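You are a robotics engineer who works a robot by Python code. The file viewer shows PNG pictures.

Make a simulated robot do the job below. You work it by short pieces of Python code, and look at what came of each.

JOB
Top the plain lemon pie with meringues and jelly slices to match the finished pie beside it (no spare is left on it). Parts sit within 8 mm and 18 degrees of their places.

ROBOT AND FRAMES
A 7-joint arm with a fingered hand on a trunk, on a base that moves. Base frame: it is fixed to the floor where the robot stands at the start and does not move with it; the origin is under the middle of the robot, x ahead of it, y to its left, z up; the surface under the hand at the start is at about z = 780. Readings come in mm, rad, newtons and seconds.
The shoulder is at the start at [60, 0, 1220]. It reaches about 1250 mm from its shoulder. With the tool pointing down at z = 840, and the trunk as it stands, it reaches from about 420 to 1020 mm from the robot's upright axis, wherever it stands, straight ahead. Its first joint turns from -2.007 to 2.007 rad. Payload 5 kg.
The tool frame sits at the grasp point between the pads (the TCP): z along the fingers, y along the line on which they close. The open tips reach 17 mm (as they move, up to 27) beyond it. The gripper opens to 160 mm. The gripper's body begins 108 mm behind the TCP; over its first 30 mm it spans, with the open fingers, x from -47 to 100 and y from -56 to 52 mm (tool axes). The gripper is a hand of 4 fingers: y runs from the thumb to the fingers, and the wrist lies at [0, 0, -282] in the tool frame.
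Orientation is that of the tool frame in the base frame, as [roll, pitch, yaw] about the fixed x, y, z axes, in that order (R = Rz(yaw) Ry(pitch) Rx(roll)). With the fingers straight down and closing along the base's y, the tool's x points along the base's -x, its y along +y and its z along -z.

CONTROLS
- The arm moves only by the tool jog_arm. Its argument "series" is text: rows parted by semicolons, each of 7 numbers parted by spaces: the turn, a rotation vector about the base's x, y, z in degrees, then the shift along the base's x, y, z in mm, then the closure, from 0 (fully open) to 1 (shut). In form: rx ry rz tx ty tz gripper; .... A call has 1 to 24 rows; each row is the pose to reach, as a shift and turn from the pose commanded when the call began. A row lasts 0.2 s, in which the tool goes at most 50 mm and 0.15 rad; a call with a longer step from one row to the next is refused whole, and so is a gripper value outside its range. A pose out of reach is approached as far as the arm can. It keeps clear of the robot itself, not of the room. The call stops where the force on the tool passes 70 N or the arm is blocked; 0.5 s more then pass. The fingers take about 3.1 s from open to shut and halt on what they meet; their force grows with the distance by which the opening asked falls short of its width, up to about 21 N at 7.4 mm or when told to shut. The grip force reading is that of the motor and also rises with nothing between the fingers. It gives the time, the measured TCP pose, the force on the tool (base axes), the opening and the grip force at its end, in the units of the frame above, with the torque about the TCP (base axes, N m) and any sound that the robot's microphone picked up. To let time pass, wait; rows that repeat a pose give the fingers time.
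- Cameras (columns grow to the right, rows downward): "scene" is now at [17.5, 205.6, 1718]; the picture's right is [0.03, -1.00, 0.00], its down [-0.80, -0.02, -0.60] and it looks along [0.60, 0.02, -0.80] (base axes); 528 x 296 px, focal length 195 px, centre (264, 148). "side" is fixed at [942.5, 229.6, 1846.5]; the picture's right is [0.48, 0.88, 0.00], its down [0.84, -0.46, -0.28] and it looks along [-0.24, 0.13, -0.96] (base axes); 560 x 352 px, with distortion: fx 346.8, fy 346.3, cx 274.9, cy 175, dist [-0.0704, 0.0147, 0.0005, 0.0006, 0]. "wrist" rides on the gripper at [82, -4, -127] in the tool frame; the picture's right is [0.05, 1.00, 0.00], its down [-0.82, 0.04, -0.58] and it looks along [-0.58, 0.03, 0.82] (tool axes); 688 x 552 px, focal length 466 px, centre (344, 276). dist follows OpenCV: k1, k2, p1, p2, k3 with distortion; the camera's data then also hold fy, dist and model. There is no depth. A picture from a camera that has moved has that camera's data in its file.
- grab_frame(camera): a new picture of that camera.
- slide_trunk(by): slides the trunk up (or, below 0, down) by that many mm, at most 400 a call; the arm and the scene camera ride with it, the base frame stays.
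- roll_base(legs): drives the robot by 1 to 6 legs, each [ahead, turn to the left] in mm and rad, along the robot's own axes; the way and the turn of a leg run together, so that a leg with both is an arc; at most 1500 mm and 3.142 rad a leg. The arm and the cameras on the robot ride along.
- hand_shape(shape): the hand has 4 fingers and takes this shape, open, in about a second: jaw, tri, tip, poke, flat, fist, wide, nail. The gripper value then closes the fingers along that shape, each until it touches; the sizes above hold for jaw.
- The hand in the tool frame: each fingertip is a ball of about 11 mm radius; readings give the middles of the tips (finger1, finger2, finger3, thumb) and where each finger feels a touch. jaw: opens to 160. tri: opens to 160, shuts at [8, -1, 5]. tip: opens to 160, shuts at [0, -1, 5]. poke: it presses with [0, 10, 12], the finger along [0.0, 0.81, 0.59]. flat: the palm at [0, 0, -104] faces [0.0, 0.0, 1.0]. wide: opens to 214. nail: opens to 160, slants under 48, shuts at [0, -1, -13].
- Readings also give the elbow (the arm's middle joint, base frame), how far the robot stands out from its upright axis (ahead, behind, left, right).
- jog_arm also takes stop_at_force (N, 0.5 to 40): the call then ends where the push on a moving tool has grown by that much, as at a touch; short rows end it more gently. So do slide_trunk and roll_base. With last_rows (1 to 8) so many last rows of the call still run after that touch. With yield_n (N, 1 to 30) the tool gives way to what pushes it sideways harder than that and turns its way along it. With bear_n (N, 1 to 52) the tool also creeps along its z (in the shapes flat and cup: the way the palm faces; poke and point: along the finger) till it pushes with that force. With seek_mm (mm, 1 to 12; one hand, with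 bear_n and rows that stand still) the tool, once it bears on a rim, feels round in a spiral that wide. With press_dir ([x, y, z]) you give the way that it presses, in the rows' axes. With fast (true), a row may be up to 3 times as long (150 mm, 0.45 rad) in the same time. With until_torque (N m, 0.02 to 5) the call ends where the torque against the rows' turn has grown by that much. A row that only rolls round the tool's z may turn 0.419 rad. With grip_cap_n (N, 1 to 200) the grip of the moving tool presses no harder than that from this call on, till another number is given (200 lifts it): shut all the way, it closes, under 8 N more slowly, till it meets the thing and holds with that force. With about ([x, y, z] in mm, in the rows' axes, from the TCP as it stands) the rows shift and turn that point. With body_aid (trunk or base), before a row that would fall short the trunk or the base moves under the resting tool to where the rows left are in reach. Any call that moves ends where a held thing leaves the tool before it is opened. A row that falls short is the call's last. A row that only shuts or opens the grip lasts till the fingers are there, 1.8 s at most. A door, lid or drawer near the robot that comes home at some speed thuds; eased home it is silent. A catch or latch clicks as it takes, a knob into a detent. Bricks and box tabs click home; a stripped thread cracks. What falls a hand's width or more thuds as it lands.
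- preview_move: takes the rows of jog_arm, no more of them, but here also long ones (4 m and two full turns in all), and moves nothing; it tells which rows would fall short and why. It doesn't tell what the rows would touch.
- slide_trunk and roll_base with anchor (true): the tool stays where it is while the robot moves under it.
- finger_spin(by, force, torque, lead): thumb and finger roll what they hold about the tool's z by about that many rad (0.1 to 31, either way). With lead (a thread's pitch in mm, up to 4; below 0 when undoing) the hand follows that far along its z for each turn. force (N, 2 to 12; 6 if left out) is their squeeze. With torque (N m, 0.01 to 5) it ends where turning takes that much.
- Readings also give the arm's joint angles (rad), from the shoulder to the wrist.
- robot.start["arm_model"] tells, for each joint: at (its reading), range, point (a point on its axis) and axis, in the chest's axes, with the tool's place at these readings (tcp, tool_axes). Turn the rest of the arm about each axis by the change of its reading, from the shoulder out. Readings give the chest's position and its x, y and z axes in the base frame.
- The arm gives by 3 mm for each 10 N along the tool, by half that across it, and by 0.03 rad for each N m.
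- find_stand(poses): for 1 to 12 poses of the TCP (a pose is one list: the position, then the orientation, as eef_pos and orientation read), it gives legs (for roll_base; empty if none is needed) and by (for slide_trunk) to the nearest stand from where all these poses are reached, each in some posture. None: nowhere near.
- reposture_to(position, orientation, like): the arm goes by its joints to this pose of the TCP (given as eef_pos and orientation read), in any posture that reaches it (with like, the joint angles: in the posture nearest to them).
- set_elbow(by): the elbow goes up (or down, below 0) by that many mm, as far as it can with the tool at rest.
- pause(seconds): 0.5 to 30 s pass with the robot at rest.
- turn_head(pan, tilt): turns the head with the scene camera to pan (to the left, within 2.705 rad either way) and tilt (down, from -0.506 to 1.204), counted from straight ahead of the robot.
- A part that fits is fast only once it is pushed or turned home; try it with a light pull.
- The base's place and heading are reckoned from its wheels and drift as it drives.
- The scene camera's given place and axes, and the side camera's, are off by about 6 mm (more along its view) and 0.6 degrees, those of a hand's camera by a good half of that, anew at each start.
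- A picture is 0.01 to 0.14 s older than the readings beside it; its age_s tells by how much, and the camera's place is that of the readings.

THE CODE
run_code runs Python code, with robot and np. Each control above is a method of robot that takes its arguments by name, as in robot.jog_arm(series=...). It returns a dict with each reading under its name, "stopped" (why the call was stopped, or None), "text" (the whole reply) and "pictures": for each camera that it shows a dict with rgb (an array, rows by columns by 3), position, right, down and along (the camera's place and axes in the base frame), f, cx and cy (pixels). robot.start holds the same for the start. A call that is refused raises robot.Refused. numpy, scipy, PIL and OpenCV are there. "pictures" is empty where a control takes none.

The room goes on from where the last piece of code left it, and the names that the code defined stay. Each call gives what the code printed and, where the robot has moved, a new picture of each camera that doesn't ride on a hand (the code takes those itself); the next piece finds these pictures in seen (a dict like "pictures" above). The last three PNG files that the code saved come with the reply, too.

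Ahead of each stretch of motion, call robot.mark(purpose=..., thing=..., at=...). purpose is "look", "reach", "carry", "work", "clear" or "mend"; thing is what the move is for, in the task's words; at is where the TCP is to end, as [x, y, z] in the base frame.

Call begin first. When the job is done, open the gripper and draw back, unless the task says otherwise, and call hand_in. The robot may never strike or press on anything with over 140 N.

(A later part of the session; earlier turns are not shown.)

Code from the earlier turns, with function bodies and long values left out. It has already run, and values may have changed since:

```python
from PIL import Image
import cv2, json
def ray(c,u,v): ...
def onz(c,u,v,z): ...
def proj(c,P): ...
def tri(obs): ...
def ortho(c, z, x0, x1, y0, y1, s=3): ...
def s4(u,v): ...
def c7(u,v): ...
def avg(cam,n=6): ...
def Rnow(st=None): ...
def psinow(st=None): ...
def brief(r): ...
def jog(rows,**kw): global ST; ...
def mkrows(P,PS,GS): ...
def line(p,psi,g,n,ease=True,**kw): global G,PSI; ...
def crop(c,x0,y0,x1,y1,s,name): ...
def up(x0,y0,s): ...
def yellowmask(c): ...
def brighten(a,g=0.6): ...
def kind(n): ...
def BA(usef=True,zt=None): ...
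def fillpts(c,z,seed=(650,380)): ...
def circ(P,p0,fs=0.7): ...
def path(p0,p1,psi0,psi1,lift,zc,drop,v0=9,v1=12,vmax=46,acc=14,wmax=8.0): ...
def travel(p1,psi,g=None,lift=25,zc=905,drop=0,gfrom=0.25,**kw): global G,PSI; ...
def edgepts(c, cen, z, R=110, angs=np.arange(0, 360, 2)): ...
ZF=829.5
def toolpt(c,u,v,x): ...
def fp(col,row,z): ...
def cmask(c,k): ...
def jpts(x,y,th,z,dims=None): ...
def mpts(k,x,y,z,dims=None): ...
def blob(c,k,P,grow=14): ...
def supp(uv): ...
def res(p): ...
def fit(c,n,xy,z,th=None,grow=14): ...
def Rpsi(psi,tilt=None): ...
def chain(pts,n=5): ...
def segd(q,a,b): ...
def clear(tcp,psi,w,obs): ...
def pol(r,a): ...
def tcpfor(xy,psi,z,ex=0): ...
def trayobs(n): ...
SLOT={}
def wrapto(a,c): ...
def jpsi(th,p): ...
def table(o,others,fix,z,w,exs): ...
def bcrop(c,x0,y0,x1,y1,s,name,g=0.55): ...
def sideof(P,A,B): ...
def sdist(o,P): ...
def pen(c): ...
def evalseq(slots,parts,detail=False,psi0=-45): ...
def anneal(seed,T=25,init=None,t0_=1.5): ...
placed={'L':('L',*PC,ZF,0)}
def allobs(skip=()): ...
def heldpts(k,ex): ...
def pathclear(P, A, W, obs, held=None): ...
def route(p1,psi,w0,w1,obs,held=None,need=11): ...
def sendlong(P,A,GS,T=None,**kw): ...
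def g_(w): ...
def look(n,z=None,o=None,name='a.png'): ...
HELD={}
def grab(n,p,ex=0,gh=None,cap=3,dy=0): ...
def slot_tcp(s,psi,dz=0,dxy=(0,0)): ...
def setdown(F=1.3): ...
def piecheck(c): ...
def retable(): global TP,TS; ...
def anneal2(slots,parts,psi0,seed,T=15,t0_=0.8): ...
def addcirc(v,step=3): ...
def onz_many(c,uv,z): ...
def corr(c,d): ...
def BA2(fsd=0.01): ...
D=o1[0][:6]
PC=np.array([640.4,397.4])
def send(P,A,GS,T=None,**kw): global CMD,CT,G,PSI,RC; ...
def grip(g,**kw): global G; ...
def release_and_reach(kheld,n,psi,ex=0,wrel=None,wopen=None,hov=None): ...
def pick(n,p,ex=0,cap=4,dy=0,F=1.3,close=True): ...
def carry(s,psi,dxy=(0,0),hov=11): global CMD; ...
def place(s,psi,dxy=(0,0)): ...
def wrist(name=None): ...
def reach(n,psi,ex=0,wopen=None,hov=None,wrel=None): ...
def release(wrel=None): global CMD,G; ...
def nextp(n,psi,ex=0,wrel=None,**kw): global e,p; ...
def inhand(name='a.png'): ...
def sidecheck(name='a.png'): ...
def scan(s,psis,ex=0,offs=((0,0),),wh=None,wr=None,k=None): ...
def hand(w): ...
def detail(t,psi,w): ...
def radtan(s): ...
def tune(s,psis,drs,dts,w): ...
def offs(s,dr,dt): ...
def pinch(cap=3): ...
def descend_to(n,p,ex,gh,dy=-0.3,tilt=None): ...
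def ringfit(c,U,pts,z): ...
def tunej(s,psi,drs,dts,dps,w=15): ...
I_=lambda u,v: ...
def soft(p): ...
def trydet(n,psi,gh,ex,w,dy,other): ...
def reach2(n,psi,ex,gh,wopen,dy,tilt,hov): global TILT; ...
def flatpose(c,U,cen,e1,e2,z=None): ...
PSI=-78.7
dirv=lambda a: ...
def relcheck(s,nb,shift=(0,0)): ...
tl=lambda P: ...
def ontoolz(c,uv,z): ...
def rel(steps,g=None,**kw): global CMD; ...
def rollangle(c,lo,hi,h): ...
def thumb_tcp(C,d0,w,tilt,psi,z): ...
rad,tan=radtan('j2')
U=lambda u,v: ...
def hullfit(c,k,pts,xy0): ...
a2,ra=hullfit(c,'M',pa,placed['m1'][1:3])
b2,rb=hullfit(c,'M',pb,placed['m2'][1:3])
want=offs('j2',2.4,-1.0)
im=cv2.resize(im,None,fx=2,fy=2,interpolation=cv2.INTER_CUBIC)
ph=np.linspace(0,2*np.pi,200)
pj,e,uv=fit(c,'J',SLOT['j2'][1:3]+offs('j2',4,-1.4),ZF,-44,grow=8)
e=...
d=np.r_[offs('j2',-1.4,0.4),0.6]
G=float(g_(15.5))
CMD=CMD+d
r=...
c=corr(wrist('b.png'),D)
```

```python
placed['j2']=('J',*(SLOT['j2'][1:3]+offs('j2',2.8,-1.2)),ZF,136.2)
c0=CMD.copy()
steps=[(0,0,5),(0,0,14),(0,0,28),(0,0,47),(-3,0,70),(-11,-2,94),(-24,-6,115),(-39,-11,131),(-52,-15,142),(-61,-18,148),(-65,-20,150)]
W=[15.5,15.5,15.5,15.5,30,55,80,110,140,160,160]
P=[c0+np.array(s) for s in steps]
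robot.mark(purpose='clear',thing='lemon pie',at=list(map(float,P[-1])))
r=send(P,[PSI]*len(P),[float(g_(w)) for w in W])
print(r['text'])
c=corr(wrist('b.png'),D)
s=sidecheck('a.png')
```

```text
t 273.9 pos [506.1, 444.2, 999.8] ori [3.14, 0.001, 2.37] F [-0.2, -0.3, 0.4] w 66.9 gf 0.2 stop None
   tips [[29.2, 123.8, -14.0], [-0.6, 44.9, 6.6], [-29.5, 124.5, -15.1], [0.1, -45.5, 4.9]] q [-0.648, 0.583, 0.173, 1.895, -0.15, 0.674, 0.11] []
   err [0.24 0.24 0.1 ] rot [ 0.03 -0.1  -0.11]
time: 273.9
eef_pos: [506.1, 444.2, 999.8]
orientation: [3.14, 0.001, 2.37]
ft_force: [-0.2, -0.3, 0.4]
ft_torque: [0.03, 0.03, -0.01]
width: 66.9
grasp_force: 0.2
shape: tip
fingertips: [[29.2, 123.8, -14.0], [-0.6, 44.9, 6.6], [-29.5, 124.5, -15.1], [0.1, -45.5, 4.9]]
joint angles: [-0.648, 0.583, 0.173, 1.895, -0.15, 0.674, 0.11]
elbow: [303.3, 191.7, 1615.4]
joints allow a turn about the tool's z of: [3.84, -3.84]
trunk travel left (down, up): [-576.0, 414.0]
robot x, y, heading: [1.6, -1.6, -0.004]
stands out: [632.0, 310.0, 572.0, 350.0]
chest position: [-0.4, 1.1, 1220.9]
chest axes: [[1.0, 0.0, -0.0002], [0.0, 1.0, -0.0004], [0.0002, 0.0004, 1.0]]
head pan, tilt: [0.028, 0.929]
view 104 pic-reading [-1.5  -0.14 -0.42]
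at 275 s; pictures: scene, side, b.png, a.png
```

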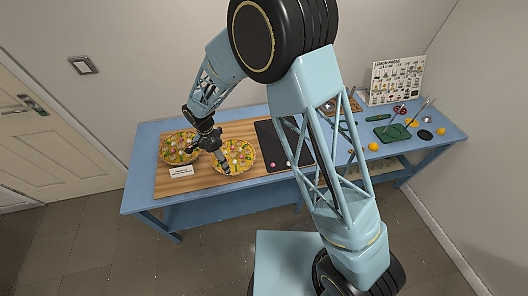

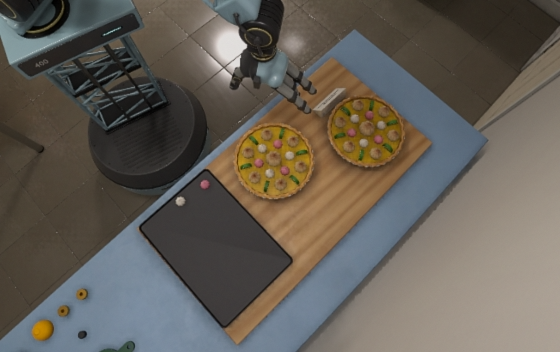

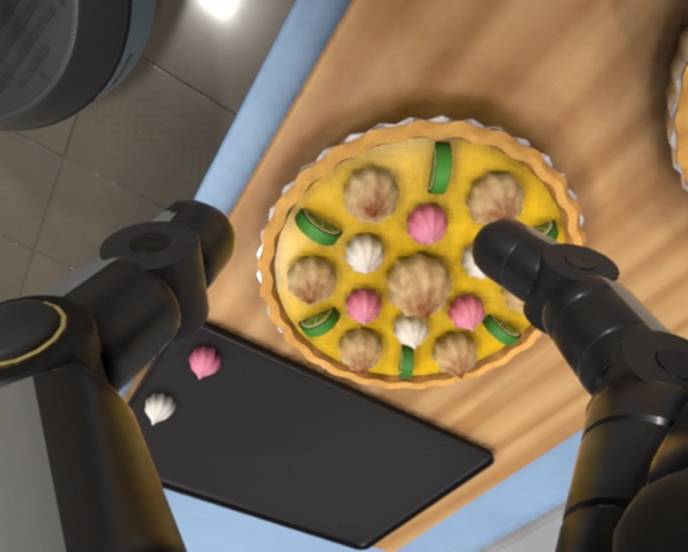

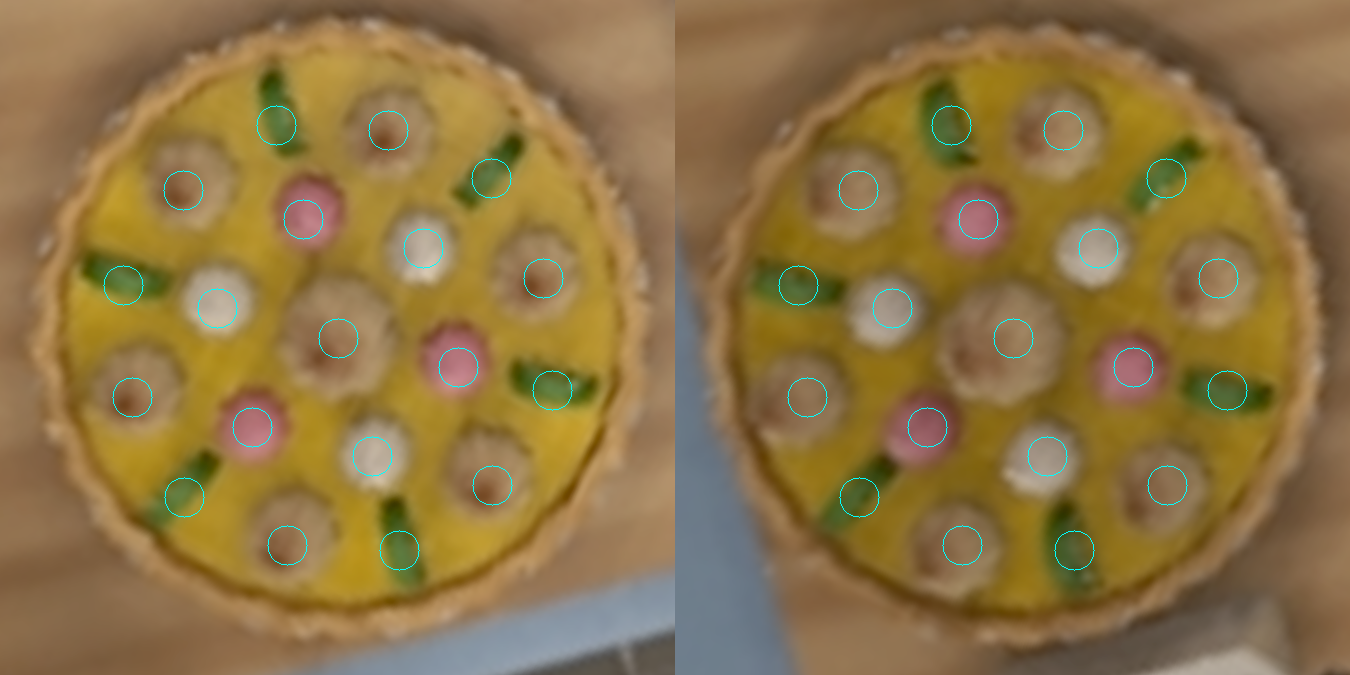

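```python
rr=robot.grab_frame(camera='wrist');print({k:rr[k] for k in rr if k in('width','time','eef_pos')})
c=corr(wrist('b.png'),D)
S=4
o=ortho(c,ZF+8,PC[0]-135,PC[0]+135,PC[1]-135,PC[1]+135,S).copy()
ph=np.linspace(0,2*np.pi,200)
for rr_ in (111,120):cv2.circle(o,(135*S,135*S),rr_*S,(255,0,255),1)
Image.fromarray(brighten(o,0.8)).save('c.png')
Z=3
im=cv2.resize(brighten(c['rgb'],0.8),None,fx=Z,fy=Z,interpolation=cv2.INTER_CUBIC)
for n,o_ in list(SLOT.items())+[('L',('L',*PC,ZF,0))]:
    uv=proj(c,jpts(o_[1],o_[2],o_[4],ZF) if o_[0]=='J' else mpts(o_[0],o_[1],o_[2],ZF))
    cv2.polylines(im,[cv2.convexHull((uv*Z+1).round().astype(np.int32))],True,(0,255,255),1)
cv2.polylines(im,[(proj(c,np.stack([PC[0]+111*np.cos(ph),PC[1]+111*np.sin(ph),0*ph+ZF],1))*Z+1).round().astype(np.int32)],True,(255,0,255),1)
Image.fromarray(im[100*Z:410*Z,240*Z:610*Z]).save('a.png')
```

```text
{}
view 105 pic-reading [-1.33 -0.17 -0.62]
at 275 s; pictures: b.png, c.png, a.png
```

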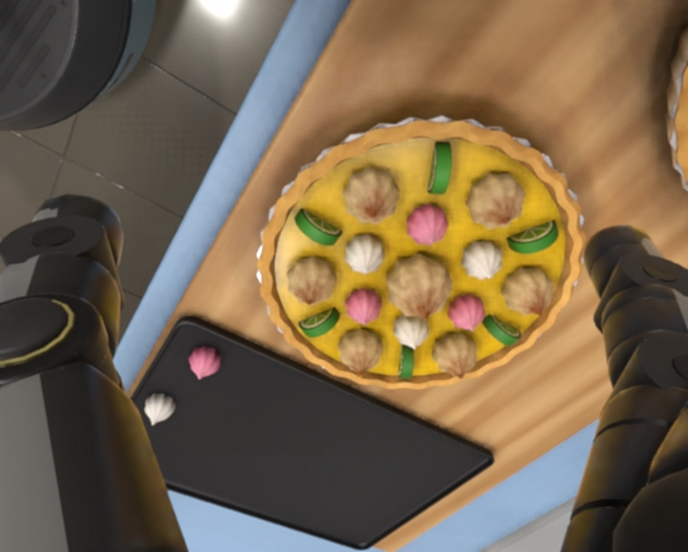

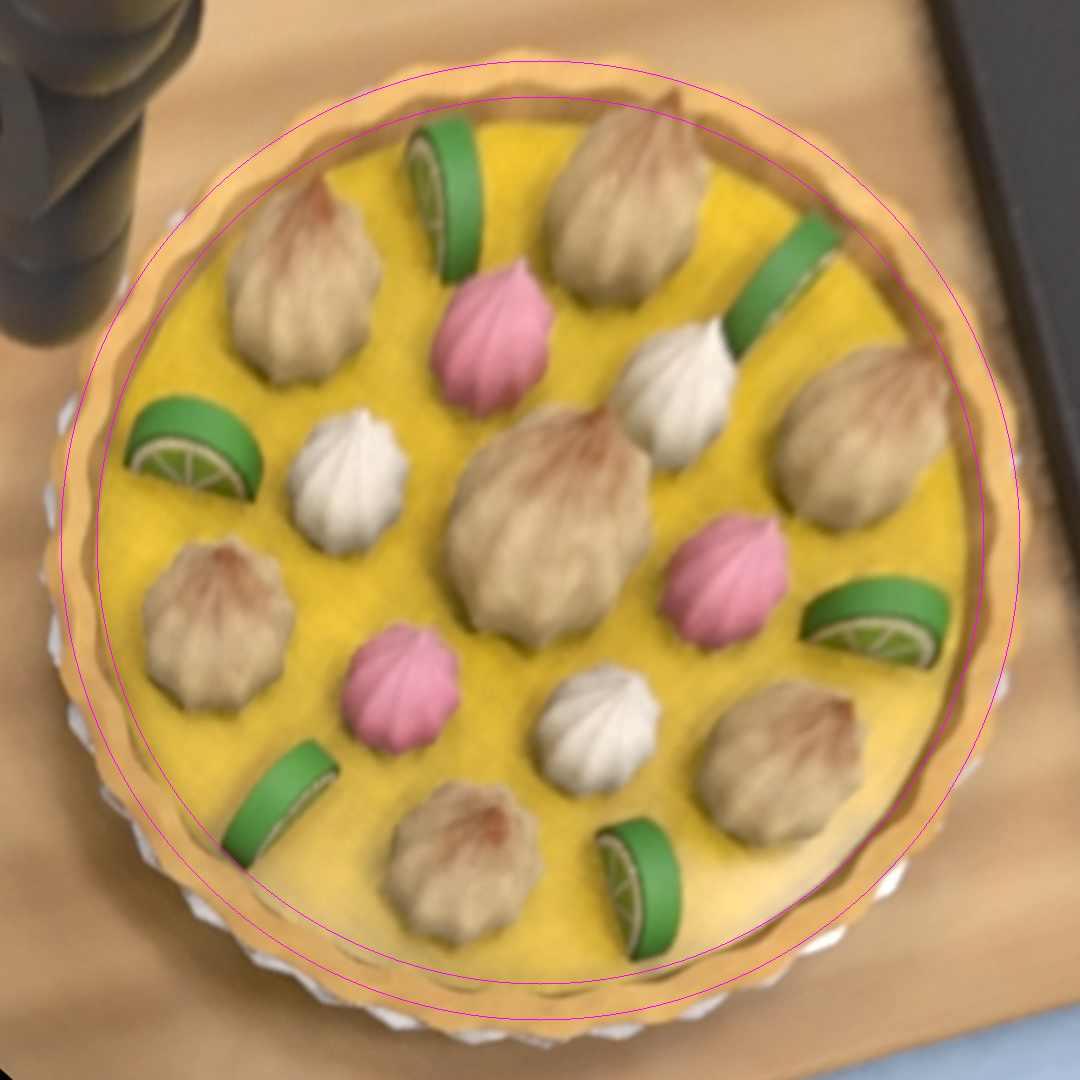

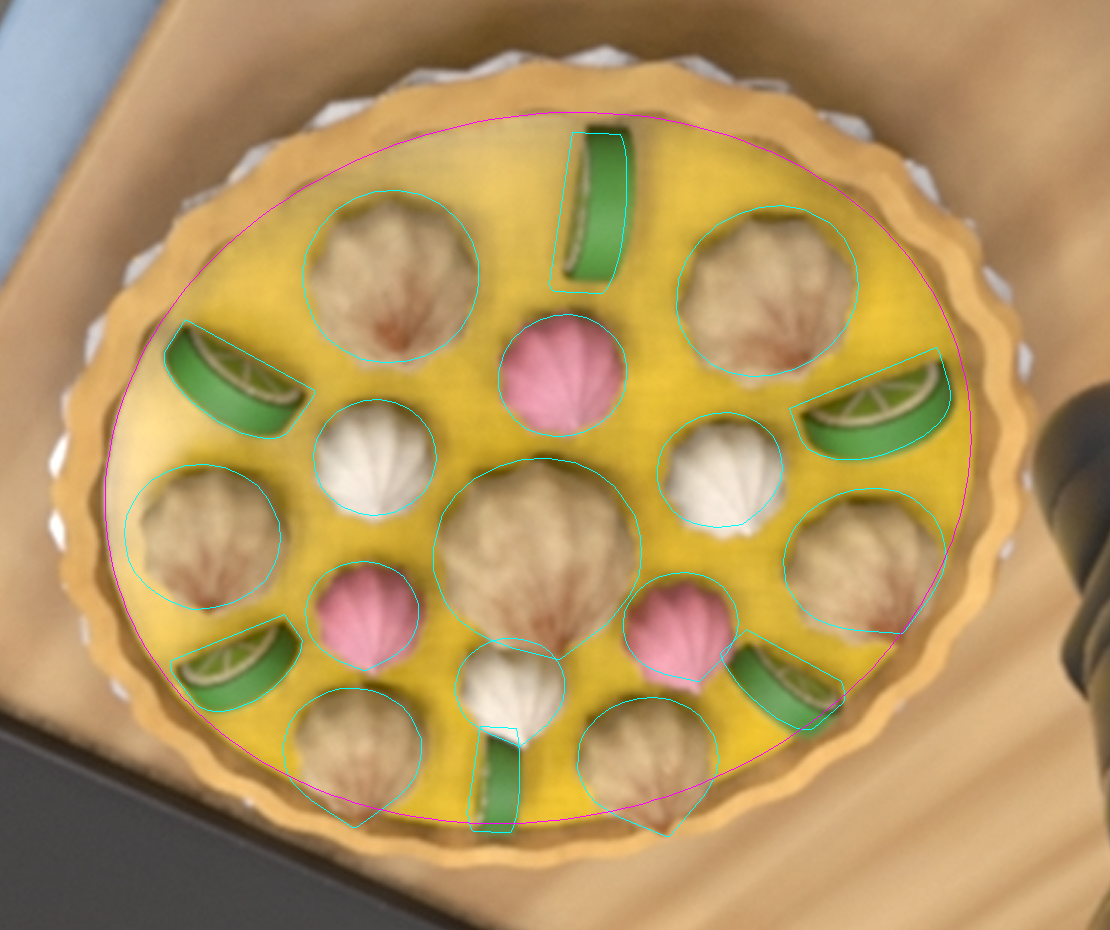

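Request:
hand_in()

```text
Handed in.
```

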